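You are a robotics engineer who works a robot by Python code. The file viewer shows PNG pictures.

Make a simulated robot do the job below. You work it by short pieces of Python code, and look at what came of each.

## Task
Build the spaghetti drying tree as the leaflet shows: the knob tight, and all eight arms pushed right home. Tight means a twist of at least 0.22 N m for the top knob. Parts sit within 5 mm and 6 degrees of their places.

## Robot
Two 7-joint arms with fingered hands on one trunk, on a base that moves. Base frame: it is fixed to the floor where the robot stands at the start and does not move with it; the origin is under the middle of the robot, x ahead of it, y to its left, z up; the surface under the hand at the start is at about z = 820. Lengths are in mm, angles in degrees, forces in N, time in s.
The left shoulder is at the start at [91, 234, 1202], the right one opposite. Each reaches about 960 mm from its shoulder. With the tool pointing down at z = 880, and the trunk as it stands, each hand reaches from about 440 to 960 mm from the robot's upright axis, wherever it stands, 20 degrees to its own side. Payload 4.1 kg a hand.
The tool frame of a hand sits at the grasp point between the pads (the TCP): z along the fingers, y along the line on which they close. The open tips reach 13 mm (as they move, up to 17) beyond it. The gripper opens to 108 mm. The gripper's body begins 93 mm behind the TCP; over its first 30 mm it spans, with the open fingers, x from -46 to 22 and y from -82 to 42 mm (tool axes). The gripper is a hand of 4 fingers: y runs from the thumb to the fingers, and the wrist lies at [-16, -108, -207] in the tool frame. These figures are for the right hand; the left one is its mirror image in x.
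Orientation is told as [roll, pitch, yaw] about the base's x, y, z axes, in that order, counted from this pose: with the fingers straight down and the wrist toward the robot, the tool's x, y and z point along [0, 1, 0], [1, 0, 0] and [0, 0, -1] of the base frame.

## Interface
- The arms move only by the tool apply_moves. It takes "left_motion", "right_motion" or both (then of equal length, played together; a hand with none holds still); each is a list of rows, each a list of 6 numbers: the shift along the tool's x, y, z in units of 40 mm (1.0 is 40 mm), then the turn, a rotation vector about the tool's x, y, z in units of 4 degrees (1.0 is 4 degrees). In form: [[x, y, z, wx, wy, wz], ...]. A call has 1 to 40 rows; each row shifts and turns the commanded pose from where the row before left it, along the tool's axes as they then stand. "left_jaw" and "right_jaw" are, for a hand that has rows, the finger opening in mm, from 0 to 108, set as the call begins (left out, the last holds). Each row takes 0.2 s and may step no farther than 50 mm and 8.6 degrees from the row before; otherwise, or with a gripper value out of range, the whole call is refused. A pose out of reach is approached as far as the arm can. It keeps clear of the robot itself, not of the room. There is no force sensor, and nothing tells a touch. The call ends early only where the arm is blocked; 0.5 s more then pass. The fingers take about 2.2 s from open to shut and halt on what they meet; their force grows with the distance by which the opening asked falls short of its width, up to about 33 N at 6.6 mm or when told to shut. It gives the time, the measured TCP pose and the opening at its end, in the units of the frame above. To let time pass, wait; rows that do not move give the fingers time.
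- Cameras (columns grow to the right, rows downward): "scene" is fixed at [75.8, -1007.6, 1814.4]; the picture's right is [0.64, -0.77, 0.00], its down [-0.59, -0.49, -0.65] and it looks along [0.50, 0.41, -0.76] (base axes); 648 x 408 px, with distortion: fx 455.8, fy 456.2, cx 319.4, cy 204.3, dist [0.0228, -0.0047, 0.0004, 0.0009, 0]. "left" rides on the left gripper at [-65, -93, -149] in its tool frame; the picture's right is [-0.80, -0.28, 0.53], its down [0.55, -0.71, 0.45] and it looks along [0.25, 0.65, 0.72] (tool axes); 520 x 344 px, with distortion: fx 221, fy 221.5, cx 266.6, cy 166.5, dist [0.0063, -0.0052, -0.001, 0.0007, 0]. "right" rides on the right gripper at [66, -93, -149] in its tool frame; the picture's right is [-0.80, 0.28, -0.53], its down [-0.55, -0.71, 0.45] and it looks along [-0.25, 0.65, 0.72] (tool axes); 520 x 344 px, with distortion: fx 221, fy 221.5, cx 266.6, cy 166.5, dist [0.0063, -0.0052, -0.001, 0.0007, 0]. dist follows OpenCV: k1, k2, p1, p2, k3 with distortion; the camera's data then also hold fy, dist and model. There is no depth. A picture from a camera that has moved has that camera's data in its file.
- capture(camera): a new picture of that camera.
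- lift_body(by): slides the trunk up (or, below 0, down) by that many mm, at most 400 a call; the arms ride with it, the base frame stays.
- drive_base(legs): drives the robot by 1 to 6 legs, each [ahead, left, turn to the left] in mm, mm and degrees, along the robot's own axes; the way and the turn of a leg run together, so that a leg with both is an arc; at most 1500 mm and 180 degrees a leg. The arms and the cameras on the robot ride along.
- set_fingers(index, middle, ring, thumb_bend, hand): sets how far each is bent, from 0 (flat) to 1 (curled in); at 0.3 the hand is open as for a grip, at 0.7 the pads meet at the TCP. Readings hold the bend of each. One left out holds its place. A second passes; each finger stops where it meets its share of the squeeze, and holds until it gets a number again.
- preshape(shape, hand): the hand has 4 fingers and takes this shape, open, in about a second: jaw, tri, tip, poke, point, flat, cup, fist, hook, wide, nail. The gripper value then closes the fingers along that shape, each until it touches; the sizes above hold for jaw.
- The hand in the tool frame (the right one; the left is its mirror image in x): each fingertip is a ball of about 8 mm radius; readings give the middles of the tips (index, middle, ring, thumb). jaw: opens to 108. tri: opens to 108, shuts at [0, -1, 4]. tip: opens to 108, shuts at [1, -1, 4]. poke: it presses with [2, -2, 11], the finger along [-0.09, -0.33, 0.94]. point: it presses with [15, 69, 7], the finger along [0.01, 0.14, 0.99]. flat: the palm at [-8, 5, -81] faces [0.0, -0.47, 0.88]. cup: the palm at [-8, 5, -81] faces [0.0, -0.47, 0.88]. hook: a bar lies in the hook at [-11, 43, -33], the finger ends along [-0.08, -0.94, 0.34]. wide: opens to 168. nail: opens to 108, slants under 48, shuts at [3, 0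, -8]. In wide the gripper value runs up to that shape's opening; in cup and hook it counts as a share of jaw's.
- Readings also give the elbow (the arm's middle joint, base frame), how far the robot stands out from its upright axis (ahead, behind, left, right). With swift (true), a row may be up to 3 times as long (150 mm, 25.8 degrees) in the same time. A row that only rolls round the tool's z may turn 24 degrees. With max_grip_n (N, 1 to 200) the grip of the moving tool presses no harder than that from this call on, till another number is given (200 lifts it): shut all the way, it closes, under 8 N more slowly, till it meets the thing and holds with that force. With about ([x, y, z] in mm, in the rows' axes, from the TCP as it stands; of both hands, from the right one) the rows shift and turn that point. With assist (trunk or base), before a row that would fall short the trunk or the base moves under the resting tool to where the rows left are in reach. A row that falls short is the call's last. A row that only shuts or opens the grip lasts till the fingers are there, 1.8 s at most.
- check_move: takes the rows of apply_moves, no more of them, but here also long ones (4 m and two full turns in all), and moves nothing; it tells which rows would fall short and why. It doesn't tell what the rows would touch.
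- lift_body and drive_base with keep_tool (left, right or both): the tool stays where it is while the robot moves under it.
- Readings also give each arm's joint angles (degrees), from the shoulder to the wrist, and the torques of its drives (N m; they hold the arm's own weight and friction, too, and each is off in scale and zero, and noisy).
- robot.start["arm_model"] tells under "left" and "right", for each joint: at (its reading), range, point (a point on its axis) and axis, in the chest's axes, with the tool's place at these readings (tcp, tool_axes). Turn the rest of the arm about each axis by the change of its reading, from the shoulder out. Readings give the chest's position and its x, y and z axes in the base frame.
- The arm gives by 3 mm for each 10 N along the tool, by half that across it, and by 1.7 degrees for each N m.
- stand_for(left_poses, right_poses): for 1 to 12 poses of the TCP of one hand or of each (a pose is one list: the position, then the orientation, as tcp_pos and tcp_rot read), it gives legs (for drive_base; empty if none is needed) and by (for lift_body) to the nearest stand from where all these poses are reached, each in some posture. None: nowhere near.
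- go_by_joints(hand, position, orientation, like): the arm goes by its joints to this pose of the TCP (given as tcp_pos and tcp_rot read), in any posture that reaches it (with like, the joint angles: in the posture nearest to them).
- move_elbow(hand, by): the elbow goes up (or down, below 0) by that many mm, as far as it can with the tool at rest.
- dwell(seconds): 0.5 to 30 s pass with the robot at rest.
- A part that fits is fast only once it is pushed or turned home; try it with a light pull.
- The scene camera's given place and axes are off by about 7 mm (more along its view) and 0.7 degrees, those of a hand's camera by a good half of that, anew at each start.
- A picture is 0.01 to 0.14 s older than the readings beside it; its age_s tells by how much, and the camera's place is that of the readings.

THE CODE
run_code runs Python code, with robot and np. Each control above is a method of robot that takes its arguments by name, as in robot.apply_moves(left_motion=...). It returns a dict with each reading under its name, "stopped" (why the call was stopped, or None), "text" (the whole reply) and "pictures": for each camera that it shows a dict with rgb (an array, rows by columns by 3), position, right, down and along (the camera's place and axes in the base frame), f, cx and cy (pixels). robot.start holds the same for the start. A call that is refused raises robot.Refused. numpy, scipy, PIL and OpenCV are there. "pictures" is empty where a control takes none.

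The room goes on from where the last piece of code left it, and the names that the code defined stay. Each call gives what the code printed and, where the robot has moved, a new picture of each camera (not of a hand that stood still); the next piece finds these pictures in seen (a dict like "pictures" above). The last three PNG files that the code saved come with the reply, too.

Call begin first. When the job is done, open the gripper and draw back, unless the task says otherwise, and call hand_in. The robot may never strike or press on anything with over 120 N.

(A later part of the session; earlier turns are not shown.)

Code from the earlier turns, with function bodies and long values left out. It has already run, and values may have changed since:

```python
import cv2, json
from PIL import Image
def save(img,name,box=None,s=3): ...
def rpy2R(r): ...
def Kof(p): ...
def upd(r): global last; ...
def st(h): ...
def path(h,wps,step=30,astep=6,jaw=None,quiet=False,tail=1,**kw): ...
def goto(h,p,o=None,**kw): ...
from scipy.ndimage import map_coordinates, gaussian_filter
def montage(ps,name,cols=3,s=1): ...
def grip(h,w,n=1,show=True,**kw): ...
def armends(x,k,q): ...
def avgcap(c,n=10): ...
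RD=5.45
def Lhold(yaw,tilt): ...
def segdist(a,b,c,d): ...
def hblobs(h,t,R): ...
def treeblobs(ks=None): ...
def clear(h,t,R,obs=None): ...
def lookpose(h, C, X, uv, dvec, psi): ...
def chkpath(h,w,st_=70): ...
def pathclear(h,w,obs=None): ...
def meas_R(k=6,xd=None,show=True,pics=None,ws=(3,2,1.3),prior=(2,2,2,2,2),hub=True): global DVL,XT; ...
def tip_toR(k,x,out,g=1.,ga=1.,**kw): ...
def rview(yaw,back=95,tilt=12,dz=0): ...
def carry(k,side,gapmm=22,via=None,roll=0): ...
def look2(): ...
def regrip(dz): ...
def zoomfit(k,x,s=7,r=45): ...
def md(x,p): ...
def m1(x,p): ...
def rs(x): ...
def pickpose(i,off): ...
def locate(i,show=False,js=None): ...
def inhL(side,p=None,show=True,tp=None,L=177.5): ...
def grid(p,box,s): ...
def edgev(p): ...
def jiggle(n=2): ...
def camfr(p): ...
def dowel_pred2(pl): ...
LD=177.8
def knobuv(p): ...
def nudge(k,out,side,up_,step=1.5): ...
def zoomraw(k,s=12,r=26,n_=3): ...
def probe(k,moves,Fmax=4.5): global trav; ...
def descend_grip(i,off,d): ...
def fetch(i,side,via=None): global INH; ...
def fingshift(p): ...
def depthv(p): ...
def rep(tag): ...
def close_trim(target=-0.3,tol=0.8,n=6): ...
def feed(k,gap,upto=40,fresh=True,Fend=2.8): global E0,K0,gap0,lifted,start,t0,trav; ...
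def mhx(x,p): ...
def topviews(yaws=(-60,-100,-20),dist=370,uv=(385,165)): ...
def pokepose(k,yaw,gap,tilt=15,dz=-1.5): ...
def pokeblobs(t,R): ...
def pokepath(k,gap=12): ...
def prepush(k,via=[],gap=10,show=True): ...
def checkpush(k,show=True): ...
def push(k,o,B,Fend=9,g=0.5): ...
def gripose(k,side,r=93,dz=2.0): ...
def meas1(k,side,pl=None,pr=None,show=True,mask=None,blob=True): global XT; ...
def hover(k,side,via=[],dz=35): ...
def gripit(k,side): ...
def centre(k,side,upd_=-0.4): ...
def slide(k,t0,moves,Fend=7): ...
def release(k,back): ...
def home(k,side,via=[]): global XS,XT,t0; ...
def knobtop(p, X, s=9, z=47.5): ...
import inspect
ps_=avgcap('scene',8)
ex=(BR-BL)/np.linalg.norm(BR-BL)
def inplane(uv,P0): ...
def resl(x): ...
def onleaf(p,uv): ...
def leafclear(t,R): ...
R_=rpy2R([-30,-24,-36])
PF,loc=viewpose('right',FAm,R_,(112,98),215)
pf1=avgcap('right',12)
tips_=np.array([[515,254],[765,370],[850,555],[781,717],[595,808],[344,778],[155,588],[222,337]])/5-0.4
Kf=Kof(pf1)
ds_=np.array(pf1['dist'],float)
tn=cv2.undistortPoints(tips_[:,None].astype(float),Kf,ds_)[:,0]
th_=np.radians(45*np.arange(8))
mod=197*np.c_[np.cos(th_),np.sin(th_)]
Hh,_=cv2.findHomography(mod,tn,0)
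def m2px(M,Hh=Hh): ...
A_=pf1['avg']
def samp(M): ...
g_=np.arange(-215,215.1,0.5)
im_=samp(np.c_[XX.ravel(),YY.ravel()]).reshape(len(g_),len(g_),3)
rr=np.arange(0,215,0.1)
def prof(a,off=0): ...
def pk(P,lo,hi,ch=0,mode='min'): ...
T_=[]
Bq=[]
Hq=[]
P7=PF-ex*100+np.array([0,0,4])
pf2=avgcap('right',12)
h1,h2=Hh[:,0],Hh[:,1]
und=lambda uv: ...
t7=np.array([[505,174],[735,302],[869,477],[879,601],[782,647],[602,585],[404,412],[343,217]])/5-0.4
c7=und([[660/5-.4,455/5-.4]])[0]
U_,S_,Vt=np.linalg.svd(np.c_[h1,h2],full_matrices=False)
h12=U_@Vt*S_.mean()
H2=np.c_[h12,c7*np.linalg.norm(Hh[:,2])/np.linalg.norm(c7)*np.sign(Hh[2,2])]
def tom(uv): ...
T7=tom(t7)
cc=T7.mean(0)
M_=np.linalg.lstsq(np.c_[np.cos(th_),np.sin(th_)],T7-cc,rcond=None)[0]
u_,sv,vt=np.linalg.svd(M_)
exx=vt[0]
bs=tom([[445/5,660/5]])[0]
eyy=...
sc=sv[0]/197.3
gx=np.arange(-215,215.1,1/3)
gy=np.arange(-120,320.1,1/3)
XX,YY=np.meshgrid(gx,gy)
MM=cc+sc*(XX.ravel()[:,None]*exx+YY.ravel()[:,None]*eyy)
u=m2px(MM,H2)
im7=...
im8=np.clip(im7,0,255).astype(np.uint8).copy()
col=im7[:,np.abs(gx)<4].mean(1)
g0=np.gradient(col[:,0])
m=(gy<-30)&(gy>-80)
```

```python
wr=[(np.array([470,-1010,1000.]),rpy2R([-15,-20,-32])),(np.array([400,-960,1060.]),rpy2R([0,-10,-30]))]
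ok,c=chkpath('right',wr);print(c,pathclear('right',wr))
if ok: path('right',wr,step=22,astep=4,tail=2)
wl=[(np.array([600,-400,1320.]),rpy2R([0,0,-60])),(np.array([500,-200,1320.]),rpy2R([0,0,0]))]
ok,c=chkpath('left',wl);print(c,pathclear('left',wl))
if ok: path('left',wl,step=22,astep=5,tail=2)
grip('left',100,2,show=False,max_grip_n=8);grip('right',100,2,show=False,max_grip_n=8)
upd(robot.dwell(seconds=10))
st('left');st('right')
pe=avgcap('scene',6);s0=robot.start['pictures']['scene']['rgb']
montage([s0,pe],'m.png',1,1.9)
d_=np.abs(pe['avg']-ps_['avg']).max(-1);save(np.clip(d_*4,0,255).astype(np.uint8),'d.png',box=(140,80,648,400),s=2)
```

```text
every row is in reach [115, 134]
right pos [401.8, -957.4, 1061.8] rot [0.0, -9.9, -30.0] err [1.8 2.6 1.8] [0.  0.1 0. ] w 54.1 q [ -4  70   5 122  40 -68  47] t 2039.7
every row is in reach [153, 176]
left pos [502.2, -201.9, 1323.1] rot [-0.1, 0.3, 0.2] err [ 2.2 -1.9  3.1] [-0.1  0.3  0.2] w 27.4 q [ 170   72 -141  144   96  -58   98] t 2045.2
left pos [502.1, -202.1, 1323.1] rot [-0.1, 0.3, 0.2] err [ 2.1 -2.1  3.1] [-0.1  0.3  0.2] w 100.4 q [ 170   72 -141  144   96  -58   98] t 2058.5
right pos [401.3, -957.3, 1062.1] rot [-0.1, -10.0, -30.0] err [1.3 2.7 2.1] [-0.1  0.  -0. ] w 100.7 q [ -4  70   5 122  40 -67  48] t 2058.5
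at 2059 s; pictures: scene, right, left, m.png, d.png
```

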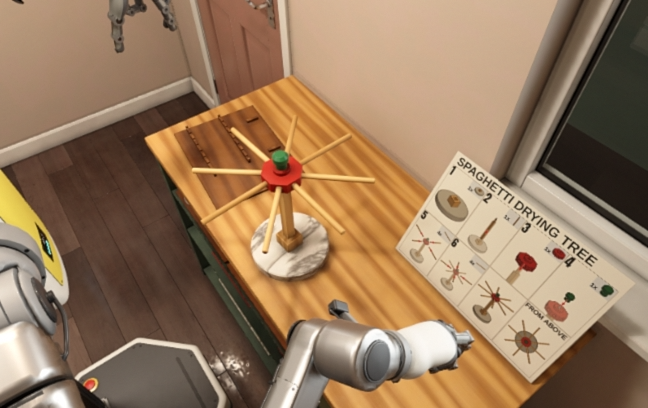

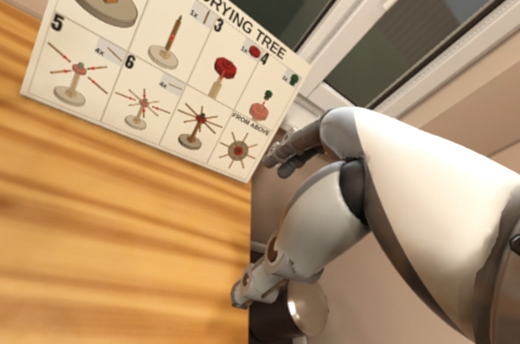

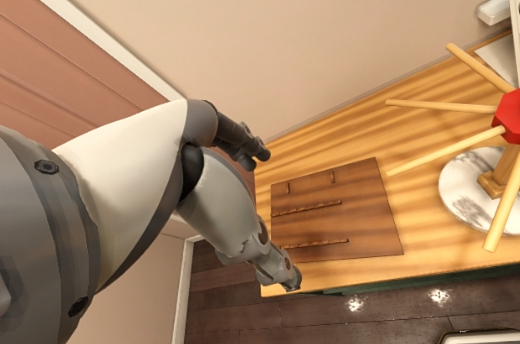

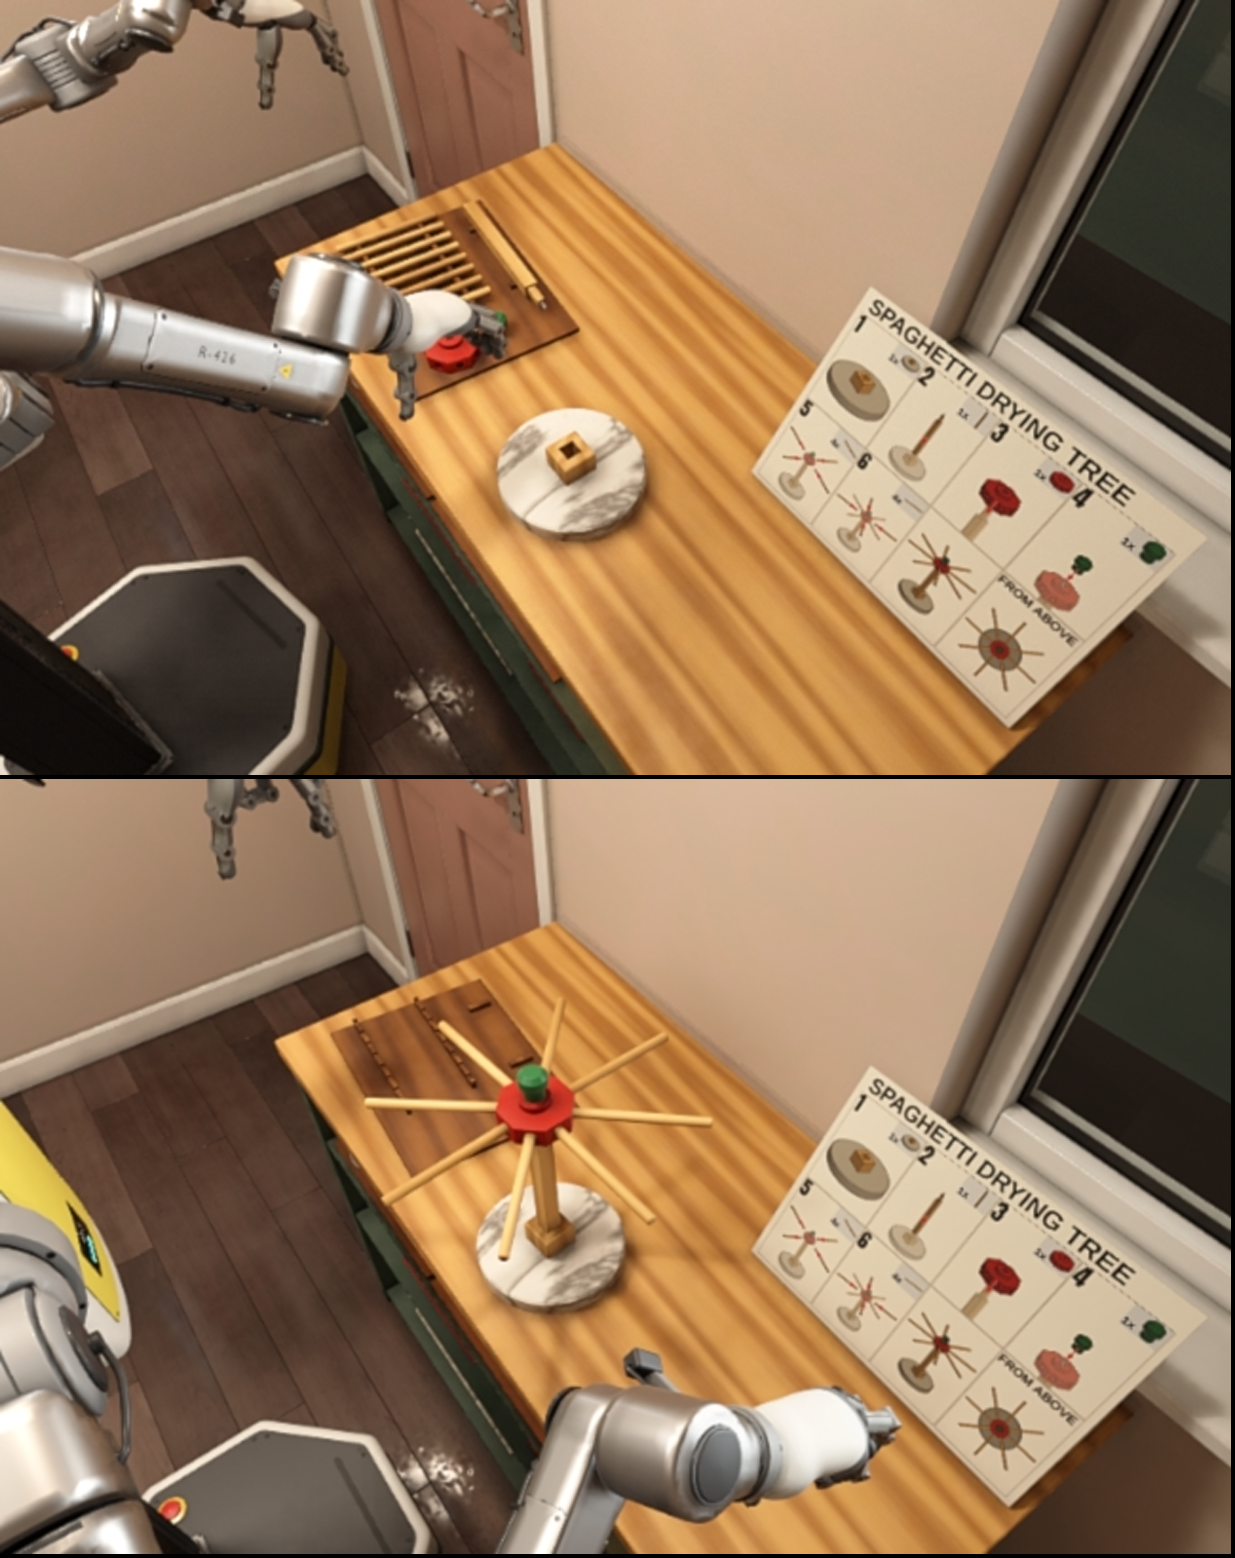

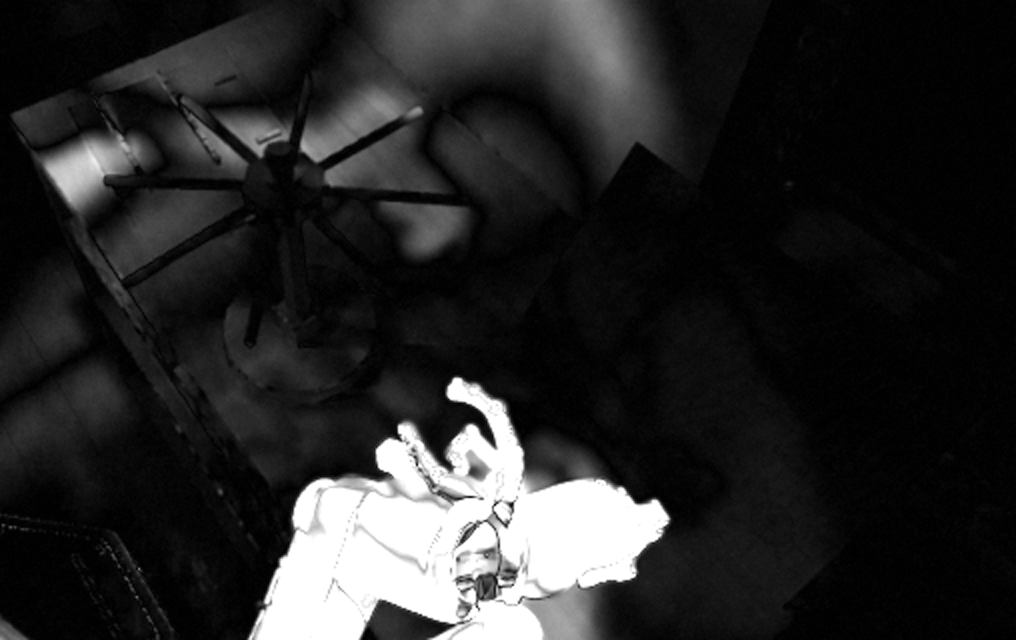

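Request:
hand_in()

```text
Handed in.
```

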